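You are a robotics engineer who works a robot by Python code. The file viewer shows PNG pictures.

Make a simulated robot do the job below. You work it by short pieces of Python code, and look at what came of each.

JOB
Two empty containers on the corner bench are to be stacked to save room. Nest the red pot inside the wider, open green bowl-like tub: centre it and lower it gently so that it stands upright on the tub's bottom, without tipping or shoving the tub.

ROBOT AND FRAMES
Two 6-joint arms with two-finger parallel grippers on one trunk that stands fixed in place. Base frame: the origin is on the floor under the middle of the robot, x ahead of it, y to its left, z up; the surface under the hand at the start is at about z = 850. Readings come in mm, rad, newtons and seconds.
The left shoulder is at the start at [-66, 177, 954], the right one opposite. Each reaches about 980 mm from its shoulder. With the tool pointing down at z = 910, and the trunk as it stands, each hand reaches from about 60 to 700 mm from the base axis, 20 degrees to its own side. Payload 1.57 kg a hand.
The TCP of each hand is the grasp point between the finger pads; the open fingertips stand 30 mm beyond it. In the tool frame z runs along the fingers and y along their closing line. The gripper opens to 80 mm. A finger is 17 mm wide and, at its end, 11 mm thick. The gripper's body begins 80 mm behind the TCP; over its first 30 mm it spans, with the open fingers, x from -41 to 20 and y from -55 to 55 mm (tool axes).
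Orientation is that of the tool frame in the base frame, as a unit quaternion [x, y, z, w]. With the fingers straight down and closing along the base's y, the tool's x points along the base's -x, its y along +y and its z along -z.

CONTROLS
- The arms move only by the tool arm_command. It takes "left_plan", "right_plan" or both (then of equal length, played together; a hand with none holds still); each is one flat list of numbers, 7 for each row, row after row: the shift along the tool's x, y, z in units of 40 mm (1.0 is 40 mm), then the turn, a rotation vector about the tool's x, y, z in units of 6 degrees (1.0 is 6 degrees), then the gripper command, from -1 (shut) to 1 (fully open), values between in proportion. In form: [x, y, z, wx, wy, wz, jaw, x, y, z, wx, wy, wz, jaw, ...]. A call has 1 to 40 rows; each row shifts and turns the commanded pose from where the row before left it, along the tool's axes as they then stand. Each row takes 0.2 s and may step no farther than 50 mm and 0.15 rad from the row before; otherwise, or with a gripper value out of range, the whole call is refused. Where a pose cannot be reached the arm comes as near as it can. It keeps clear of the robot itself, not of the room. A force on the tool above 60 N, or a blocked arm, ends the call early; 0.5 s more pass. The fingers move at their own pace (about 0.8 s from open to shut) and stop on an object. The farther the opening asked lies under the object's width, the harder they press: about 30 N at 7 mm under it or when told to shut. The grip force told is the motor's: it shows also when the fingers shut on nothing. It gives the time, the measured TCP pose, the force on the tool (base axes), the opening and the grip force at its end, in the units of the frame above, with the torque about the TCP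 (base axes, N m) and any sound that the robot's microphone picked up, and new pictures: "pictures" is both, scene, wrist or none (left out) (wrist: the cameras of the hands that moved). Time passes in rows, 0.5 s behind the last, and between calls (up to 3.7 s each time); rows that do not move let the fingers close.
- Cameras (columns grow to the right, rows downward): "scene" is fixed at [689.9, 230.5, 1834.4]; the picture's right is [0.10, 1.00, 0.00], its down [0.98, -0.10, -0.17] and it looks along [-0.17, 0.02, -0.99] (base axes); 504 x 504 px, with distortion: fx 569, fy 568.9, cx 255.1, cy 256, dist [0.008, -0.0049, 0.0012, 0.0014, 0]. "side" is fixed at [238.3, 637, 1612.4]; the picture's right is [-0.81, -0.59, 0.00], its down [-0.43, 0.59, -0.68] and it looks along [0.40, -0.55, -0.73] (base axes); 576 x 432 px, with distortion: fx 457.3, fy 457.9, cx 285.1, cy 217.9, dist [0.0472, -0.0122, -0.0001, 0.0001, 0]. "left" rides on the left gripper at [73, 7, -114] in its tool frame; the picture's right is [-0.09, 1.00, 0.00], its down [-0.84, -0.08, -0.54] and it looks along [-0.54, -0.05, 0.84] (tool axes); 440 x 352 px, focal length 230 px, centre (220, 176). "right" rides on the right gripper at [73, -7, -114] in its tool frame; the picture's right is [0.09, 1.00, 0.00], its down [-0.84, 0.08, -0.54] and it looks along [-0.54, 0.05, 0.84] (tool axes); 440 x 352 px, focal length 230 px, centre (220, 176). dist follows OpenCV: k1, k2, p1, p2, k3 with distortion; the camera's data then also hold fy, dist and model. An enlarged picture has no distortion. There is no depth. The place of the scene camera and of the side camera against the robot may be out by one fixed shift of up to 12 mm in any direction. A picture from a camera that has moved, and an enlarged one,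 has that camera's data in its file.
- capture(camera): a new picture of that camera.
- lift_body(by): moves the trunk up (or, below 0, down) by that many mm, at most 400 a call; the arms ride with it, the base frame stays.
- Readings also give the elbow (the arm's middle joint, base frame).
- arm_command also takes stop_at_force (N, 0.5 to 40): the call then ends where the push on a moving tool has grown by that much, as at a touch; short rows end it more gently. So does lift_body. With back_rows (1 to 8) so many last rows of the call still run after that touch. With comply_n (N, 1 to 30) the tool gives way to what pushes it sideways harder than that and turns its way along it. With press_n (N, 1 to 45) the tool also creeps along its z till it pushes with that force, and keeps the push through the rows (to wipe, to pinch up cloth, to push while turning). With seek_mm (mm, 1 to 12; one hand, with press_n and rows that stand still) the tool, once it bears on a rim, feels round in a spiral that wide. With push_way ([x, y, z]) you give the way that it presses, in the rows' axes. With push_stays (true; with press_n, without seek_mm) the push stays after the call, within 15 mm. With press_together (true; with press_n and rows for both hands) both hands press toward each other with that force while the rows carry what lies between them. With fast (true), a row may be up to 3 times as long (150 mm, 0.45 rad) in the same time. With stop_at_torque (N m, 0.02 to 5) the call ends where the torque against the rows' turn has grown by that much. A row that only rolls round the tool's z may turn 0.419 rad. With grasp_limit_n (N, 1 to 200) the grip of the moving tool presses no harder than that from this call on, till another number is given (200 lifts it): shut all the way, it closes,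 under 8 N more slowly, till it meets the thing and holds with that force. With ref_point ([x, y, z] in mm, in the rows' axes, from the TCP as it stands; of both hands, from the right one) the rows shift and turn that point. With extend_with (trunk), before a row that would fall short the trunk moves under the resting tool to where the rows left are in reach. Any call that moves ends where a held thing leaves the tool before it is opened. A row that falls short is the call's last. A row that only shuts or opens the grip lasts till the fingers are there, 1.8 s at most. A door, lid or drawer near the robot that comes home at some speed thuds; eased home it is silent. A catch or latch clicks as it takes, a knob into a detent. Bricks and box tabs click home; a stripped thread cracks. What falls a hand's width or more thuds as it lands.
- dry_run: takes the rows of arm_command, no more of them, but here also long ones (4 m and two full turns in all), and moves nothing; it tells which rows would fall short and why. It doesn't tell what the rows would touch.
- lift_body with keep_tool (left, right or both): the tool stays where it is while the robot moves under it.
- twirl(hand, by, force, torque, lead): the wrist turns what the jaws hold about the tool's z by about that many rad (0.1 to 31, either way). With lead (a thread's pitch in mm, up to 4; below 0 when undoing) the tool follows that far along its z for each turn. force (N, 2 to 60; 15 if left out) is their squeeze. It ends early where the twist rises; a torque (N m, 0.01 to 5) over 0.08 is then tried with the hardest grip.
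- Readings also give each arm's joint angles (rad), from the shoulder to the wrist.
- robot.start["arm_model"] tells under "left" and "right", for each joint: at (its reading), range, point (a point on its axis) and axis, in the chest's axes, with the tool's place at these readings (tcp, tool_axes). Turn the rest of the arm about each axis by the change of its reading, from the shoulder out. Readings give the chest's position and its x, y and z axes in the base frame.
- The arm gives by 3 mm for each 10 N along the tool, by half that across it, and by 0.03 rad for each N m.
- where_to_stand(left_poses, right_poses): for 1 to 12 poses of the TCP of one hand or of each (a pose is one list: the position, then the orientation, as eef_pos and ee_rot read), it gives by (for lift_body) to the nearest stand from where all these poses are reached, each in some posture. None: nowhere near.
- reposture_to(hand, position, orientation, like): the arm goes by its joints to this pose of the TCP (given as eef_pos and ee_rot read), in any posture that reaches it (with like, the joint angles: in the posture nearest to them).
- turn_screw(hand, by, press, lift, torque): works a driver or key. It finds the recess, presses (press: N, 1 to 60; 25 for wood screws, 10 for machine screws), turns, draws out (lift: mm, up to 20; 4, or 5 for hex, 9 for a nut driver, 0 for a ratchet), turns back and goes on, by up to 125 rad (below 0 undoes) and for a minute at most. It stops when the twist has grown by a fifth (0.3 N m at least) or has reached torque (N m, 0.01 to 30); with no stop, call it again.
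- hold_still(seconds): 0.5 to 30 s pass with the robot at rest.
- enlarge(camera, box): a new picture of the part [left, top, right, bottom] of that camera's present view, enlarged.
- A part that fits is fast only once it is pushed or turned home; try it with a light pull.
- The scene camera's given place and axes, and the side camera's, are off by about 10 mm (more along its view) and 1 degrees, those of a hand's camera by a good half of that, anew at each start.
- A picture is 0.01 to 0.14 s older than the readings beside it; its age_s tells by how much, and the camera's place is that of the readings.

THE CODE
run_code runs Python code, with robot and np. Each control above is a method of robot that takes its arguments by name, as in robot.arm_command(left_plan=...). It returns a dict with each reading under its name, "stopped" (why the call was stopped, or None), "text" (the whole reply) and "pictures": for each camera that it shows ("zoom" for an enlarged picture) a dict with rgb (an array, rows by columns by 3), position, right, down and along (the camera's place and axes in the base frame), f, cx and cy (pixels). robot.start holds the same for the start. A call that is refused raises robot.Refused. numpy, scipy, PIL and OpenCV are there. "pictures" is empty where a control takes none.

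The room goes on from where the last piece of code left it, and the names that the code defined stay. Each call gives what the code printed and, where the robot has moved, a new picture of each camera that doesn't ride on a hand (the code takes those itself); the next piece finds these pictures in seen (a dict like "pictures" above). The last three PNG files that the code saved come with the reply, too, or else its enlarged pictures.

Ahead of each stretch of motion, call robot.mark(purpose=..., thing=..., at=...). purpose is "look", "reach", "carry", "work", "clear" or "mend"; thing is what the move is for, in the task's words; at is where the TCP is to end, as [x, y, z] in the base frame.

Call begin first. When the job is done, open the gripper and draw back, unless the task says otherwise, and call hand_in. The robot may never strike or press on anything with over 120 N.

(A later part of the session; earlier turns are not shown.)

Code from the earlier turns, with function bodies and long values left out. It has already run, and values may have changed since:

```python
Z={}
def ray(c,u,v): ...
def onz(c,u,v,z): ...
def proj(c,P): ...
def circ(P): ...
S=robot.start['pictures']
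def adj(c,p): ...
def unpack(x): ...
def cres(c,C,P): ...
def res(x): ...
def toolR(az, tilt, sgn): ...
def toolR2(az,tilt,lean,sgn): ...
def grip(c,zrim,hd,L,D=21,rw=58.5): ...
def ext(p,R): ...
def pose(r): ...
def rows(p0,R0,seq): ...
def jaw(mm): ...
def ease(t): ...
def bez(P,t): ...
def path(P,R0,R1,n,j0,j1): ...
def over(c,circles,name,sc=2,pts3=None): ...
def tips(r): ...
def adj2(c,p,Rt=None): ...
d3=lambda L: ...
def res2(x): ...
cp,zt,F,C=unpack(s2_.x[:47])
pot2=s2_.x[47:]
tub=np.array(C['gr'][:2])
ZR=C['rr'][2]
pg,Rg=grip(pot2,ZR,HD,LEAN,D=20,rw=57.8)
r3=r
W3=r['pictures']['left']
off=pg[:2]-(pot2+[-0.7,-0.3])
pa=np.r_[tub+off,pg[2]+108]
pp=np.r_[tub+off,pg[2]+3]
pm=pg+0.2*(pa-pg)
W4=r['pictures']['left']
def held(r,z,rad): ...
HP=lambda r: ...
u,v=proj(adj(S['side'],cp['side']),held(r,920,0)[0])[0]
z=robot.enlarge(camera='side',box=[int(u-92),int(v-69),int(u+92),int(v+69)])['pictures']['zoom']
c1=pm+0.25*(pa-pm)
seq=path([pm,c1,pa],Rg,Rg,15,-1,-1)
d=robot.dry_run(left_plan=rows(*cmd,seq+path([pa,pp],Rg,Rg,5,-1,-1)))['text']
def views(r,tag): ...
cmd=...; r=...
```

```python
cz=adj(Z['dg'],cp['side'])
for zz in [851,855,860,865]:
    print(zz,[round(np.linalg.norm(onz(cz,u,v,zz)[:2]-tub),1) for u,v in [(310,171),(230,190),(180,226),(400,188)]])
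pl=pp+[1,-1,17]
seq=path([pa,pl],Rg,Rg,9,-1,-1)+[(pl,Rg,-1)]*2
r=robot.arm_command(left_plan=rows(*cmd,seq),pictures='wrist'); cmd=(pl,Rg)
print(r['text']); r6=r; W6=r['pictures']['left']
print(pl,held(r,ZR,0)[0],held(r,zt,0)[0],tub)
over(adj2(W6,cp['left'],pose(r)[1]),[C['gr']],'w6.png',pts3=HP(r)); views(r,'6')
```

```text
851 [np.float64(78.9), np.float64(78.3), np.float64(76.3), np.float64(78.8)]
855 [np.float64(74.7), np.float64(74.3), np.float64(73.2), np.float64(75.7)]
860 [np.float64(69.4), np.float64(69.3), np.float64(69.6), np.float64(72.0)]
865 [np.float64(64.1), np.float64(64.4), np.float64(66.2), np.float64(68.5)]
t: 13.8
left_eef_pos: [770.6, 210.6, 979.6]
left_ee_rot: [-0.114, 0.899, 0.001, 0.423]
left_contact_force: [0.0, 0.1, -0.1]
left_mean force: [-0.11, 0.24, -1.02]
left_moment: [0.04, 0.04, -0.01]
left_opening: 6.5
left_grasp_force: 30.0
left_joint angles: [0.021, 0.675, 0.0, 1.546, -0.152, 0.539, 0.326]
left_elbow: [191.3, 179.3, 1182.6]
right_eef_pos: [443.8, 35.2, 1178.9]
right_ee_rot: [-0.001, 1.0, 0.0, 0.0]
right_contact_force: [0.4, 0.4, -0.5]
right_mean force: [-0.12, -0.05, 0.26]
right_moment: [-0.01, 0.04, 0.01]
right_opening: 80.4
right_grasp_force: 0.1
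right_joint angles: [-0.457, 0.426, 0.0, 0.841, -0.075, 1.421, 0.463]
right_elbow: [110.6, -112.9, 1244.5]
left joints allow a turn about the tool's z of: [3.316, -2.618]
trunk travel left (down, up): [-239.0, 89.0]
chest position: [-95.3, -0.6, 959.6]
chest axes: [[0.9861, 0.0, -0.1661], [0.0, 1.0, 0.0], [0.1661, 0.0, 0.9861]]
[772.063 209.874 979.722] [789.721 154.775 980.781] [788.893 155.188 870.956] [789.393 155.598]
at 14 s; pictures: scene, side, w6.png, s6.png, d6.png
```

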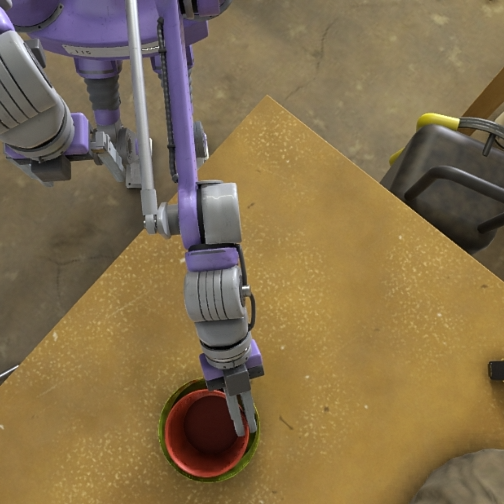

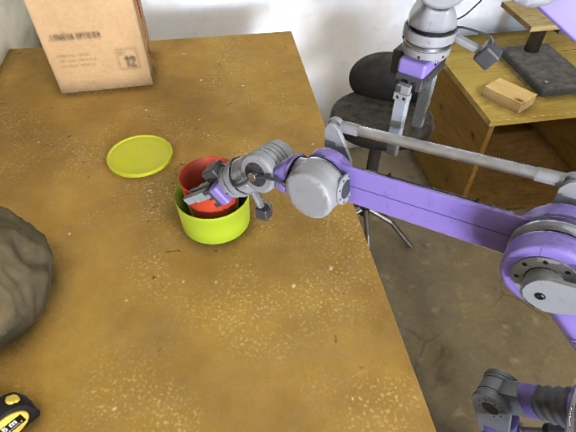

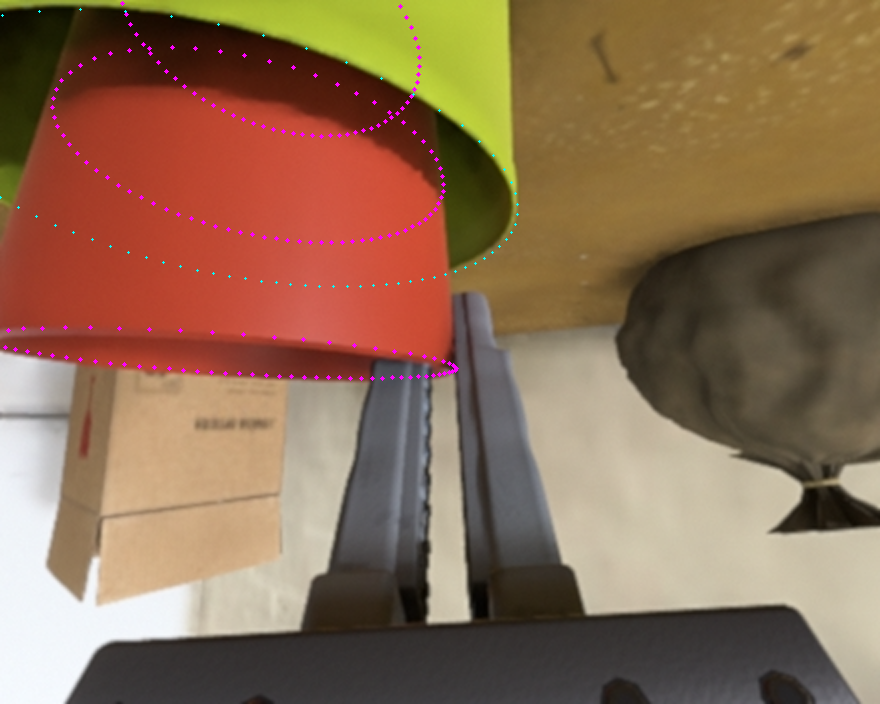

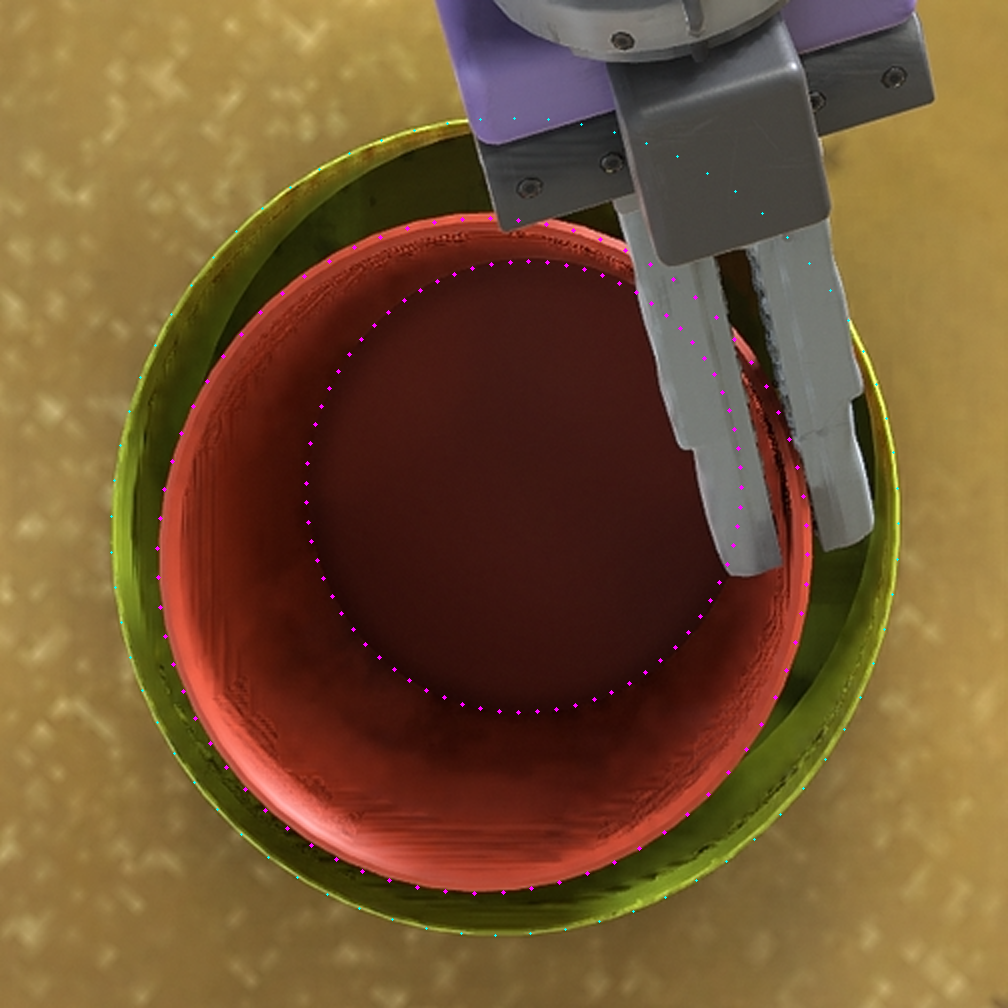

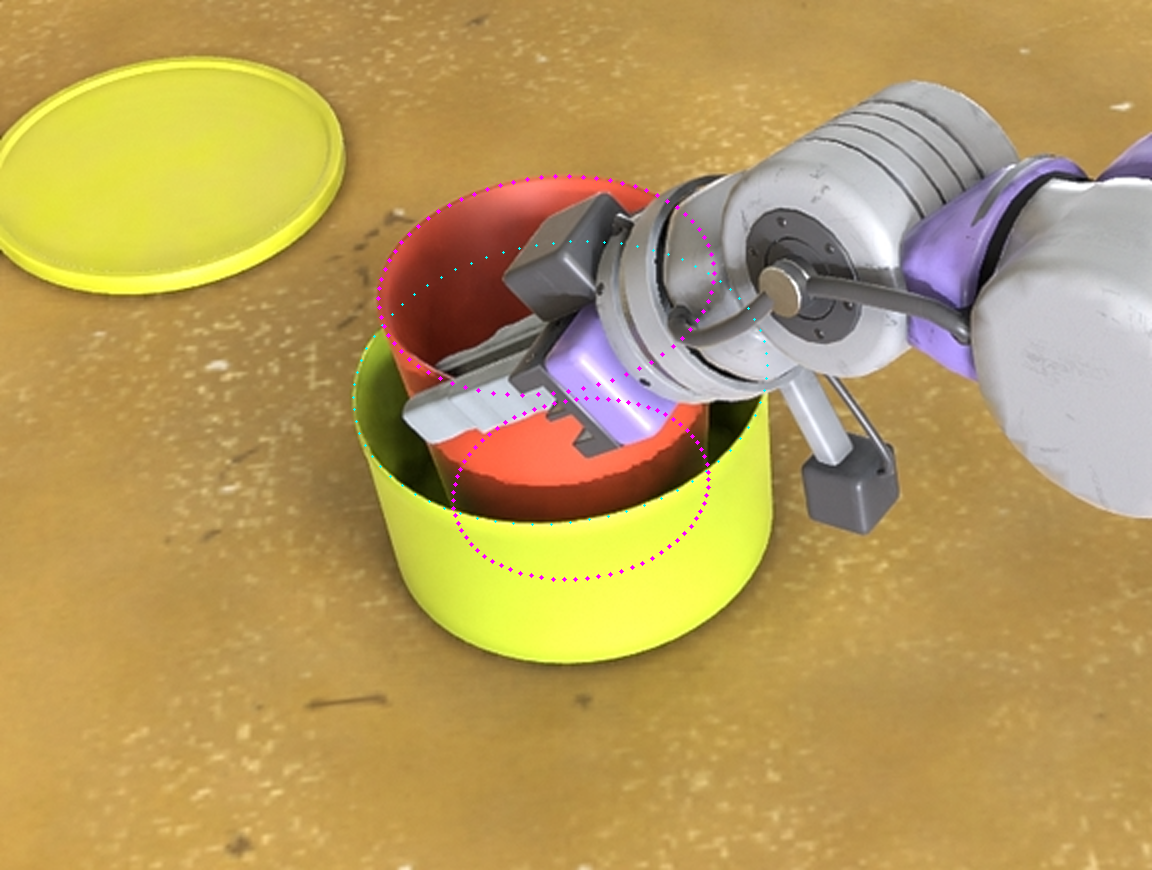

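```python
dz=np.cumsum([3,3,3,2,1.5,1.2,1,1,1,1,1,1,1])
seq=[(pl+[0.6*min(d/10,1),0.3*min(d/10,1),-d],Rg,-1) for d in dz]
r=robot.arm_command(left_plan=rows(*cmd,seq),pictures='wrist',stop_at_force=2.5)
print(r['text']); print(r['stopped']); r7=r; W7=r['pictures']['left']
print(held(r,ZR,0)[0],held(r,zt,0)[0],tub,np.array(tips(r)))
over(adj2(W7,cp['left'],pose(r)[1]),[C['gr']],'w7.png',pts3=HP(r)); views(r,'7')
```

```text
t: 16.5
left_eef_pos: [771.1, 211.2, 964.3]
left_ee_rot: [-0.115, 0.898, -0.001, 0.424]
left_contact_force: [0.5, 0.1, 0.7]
left_moment: [-0.08, -0.05, 0.04]
left_opening: 6.5
left_grasp_force: 30.0
left_joint angles: [0.021, 0.689, 0.0, 1.588, -0.148, 0.536, 0.326]
left_elbow: [193.2, 181.2, 1175.4]
right_eef_pos: [443.7, 35.1, 1179.0]
right_ee_rot: [-0.001, 1.0, 0.0, 0.0]
right_contact_force: [-0.1, -0.7, 0.5]
right_moment: [-0.02, -0.03, 0.01]
right_opening: 80.4
right_grasp_force: 0.0
right_joint angles: [-0.457, 0.426, 0.0, 0.841, -0.075, 1.421, 0.463]
right_elbow: [109.9, -112.4, 1241.2]
left joints allow a turn about the tool's z of: [3.316, -2.618]
trunk travel left (down, up): [-239.0, 89.0]
chest position: [-95.4, -0.6, 959.5]
chest axes: [[0.9861, 0.0, -0.166], [0.0, 1.0, 0.0], [0.166, 0.0, 0.9861]]
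stopped in row 11 (left hand): the force on the tool changed by as much as was asked; the commanded pose now lies on the row's line, as far along as the tool got
stopped in row 11 (left hand): the force on the tool changed by as much as was asked; the commanded pose now lies on the row's line, as far along as the tool got
[790.236 155.387 965.775] [789.748 155.337 855.948] [789.393 155.598] [[799.852 212.673 951.891]
 [798.514 219.001 951.245]
 [789.417 209.146 938.941]
 [788.08  215.474 938.295]]
at 17 s; pictures: scene, side, w7.png, s7.png, d7.png
```

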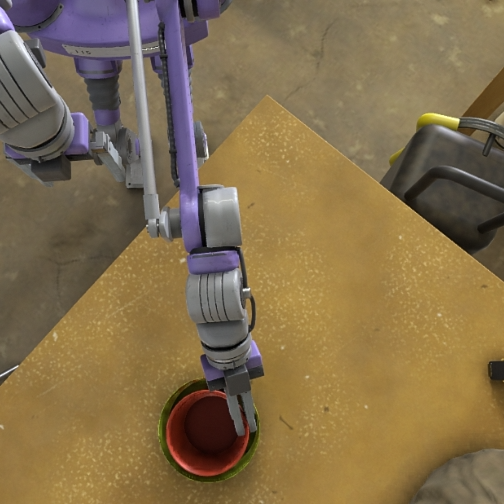

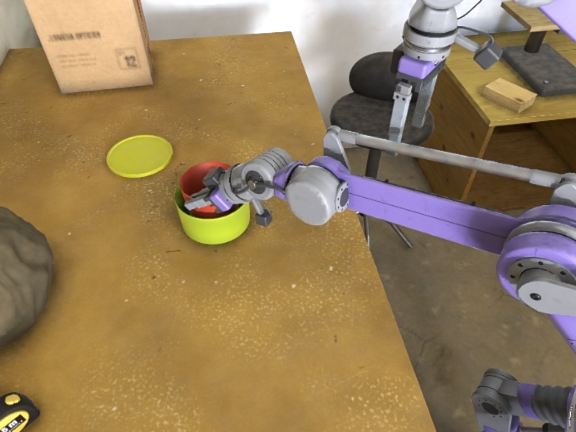

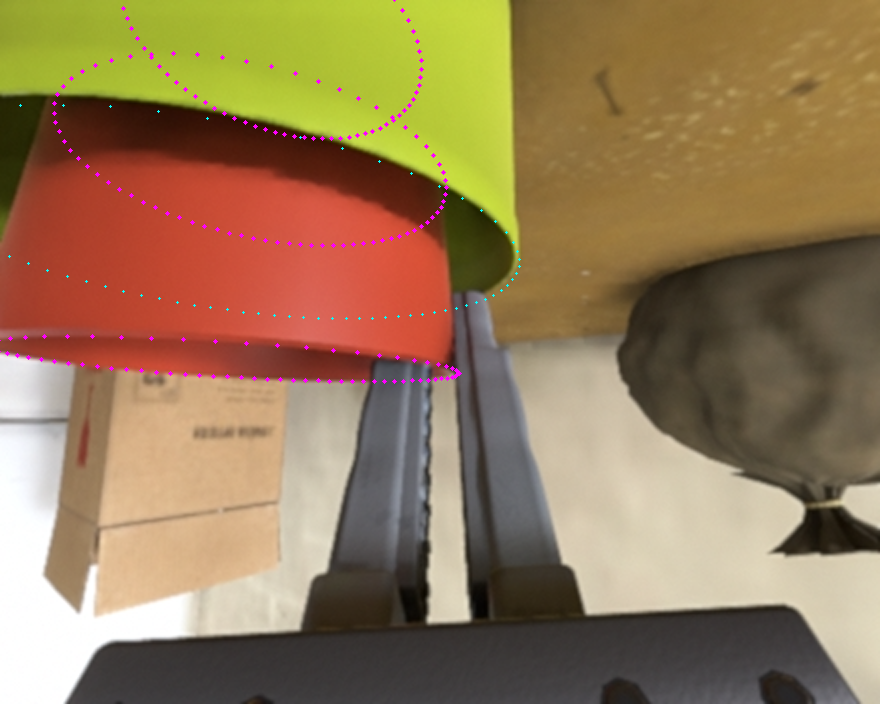

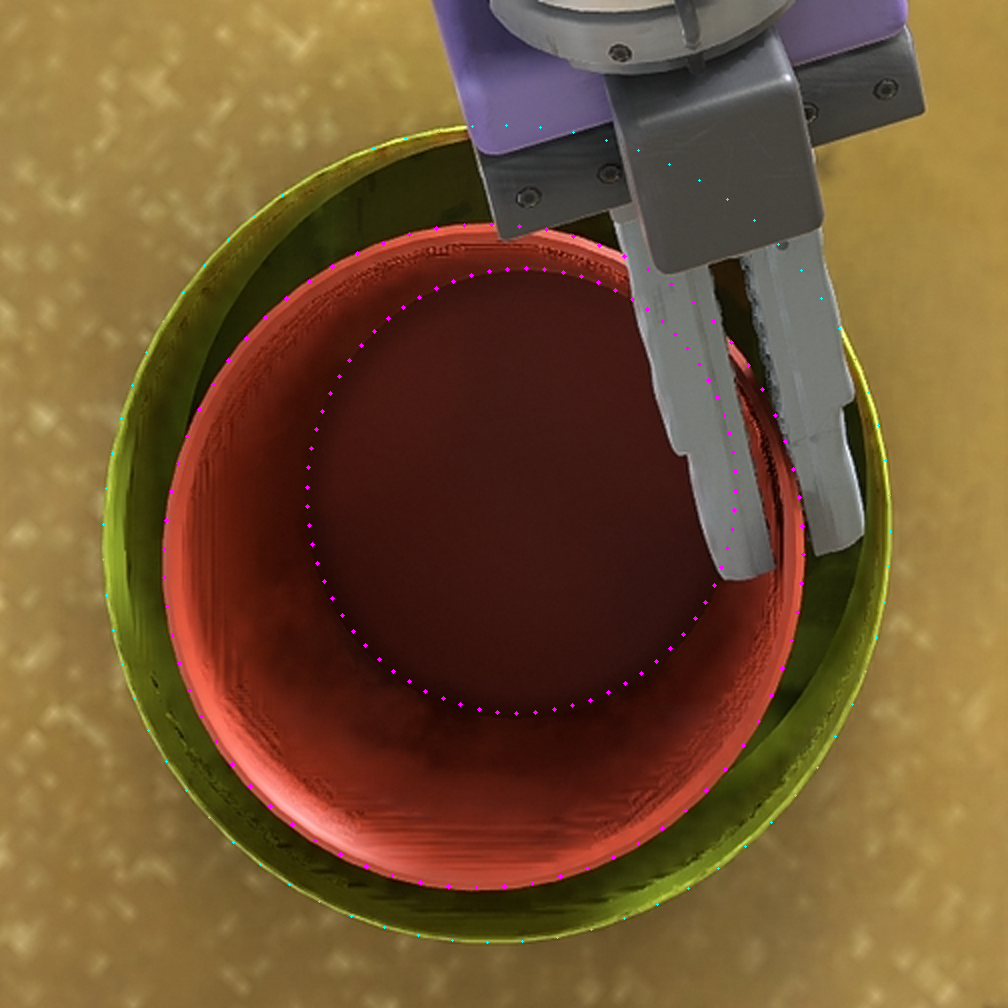

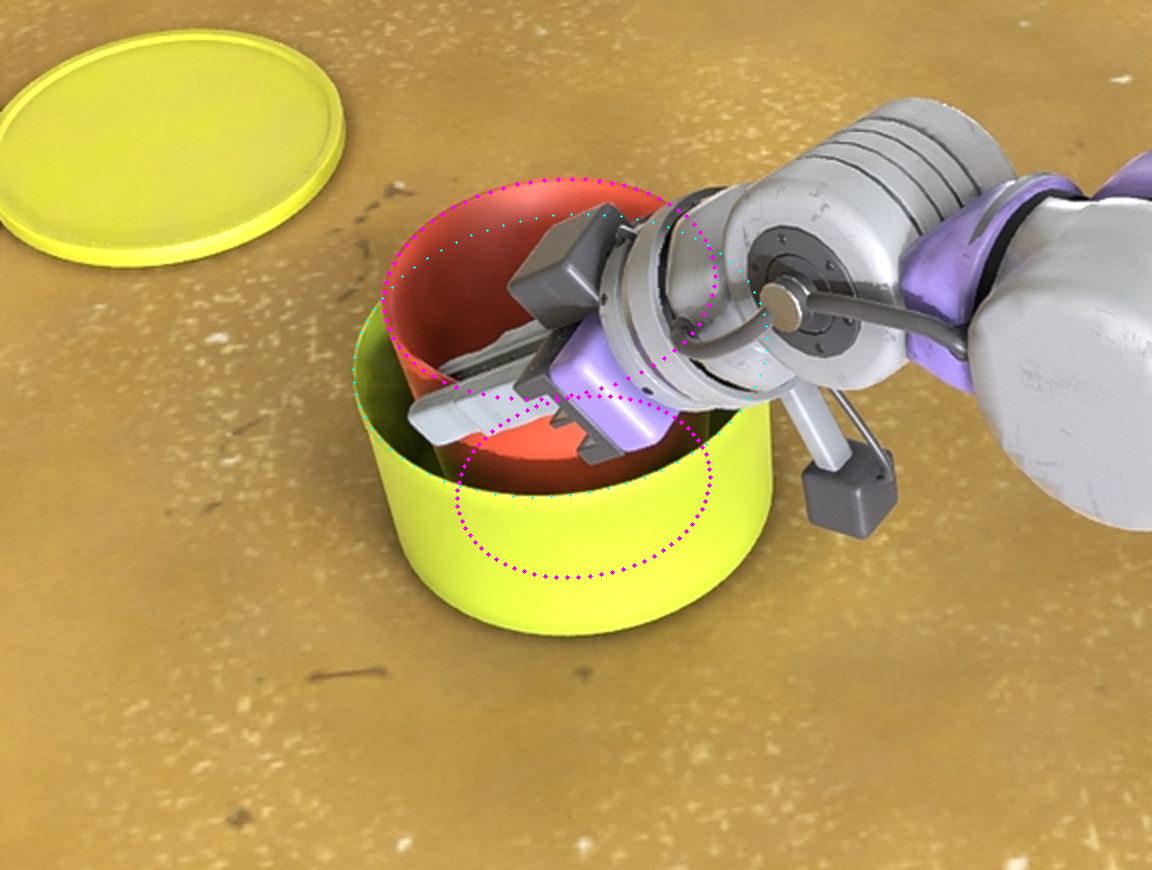

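```python
pc=pose(r7)[0]; up=np.array([-0.02,0.094,0.995])
pe=np.array([610.,275.,1130.])
robot.mark(purpose='clear',thing='red pot',at=[float(v) for v in pe])
seq=[(pc,Rg,jaw(17))]*2+[(pc+up*d,Rg,jaw(j)) for d,j in [(4,17),(13,20),(27,28),(44,36)]]
q0=pc+up*44; P=[q0,q0+up*55,pe]
for i in range(1,11):
    t=np.sin(np.pi/2*i/10); seq.append((bez(P,t),Rg,jaw(min(80,36+11*i))))
plan=rows(pc,Rg,seq)
d=robot.dry_run(left_plan=plan)['text']; print(d, np.linalg.norm(np.array(plan).reshape(-1,7)[:,:3],axis=1)*40)
if 'every row' in d:
    r=robot.arm_command(left_plan=plan,pictures='wrist'); print(r['text'])
    Z['sF']=robot.enlarge(camera='scene',box=[145,365,275,495])['pictures']['zoom']
    Z['dF']=robot.enlarge(camera='side',box=[145,150,281,252])['pictures']['zoom']
    cc=[C['gr'],tuple(tub)+(965.3,61.6)]
    over(adj(Z['sF'],cp['scene']),cc+[tuple(tub)+(859.5,46.4)],'sF.png'); over(adj(Z['dF'],cp['side']),cc,'dF.png')
    over(adj2(r['pictures']['left'],cp['left'],pose(r)[1]),cc,'wF.png')
```

```text
every row is in reach [ 0.     0.     3.999  8.997 13.995 16.994 18.15  21.649 25.741 28.892 30.199 29.214 25.836 20.257 12.915  4.436]
t: 20.4
left_eef_pos: [609.6, 273.8, 1129.1]
left_ee_rot: [-0.115, 0.899, -0.002, 0.423]
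left_contact_force: [0.6, -0.2, 0.7]
left_moment: [0.02, -0.01, 0.01]
left_opening: 80.0
left_grasp_force: 0.1
left_joint angles: [0.171, 0.124, 0.0, 1.396, 0.106, 0.534, 0.031]
left_elbow: [31.3, 185.4, 1284.7]
right_eef_pos: [443.9, 35.2, 1178.9]
right_ee_rot: [-0.001, 1.0, 0.0, 0.0]
right_contact_force: [0.4, 0.3, -0.2]
right_moment: [0.01, -0.02, 0.04]
right_opening: 80.4
right_grasp_force: 0.0
right_joint angles: [-0.457, 0.426, 0.0, 0.841, -0.075, 1.421, 0.463]
right_elbow: [110.9, -112.9, 1242.3]
left joints allow a turn about the tool's z of: [2.967, -2.967]
trunk travel left (down, up): [-239.0, 89.0]
chest position: [-95.2, -0.6, 959.6]
chest axes: [[0.9861, 0.0, -0.1662], [0.0, 1.0, 0.0], [0.1662, 0.0, 0.9861]]
at 20 s; pictures: scene, side, sF.png, dF.png, wF.png
```

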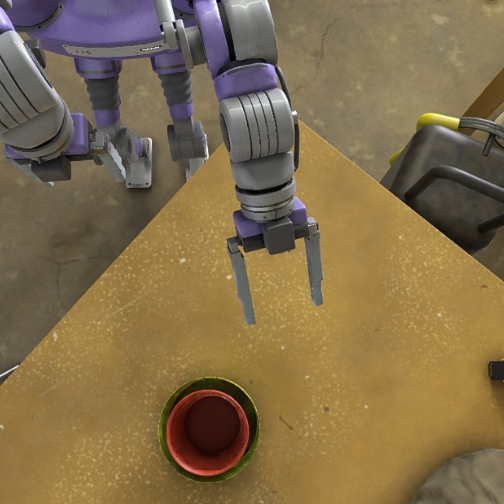

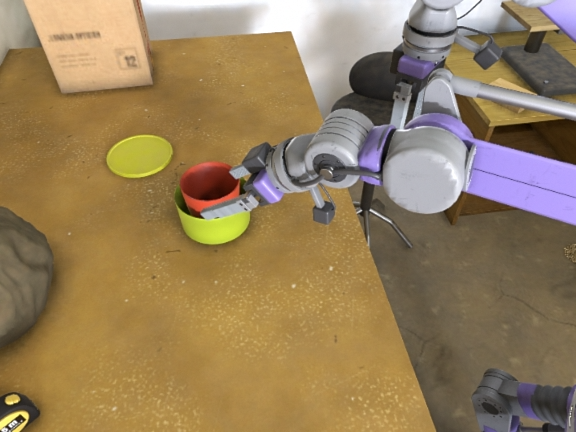

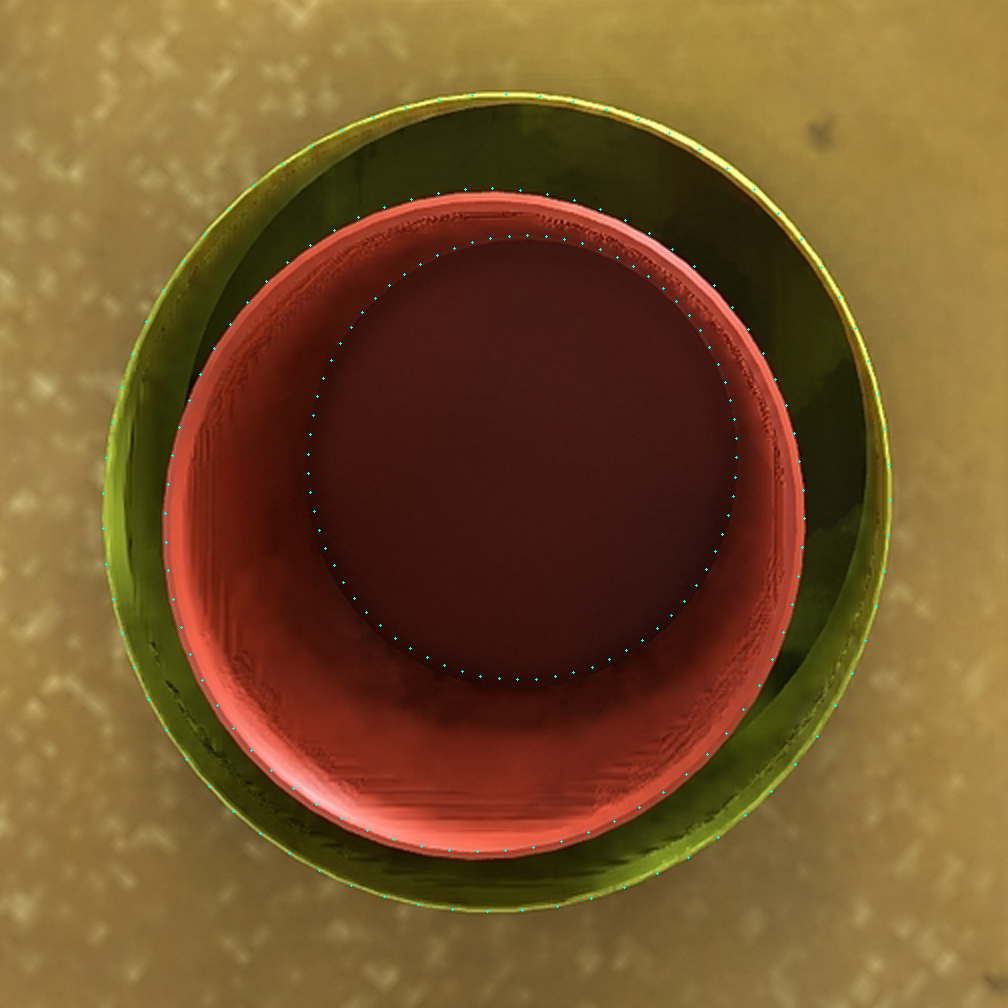

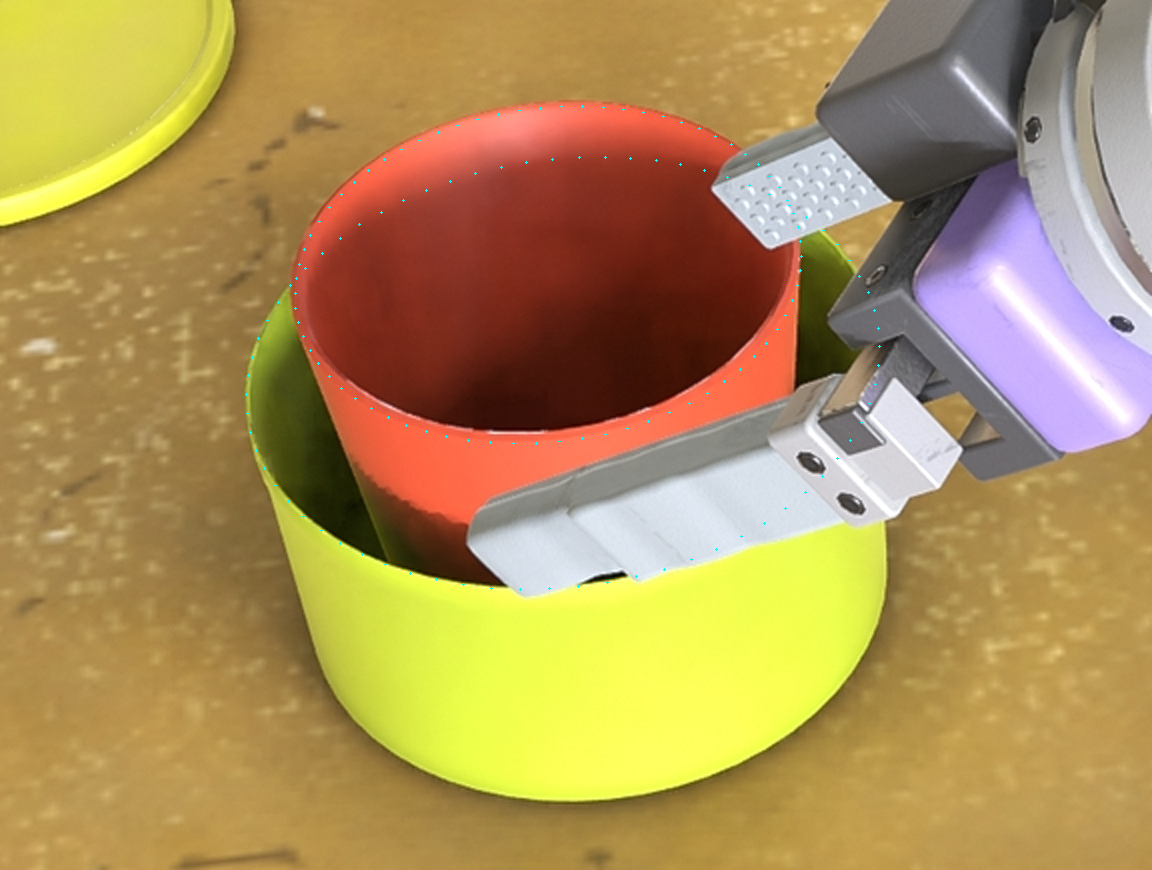

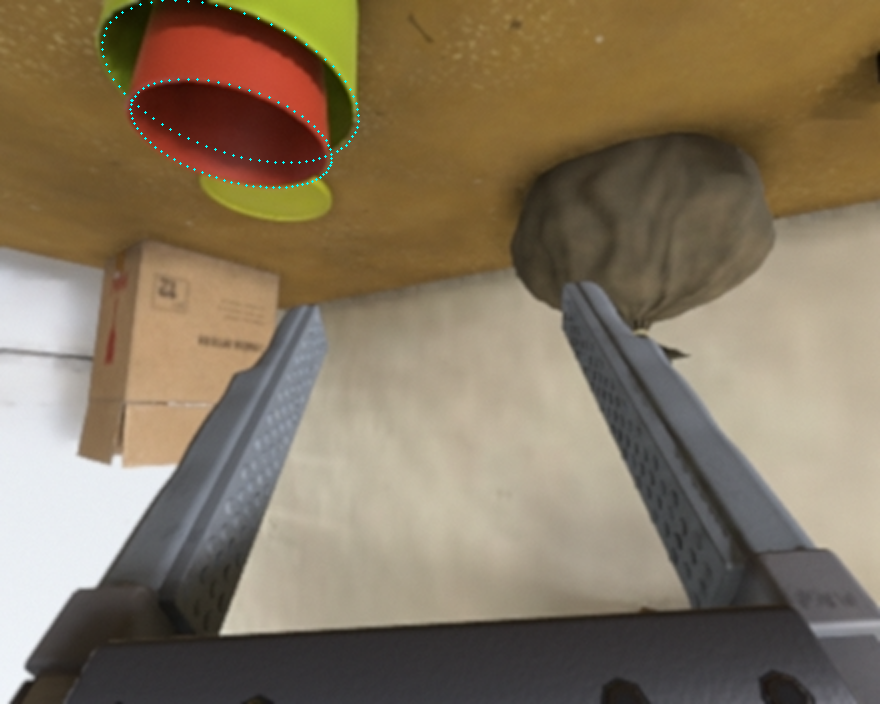

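Request:
hand_in()

```text
Handed in.
```

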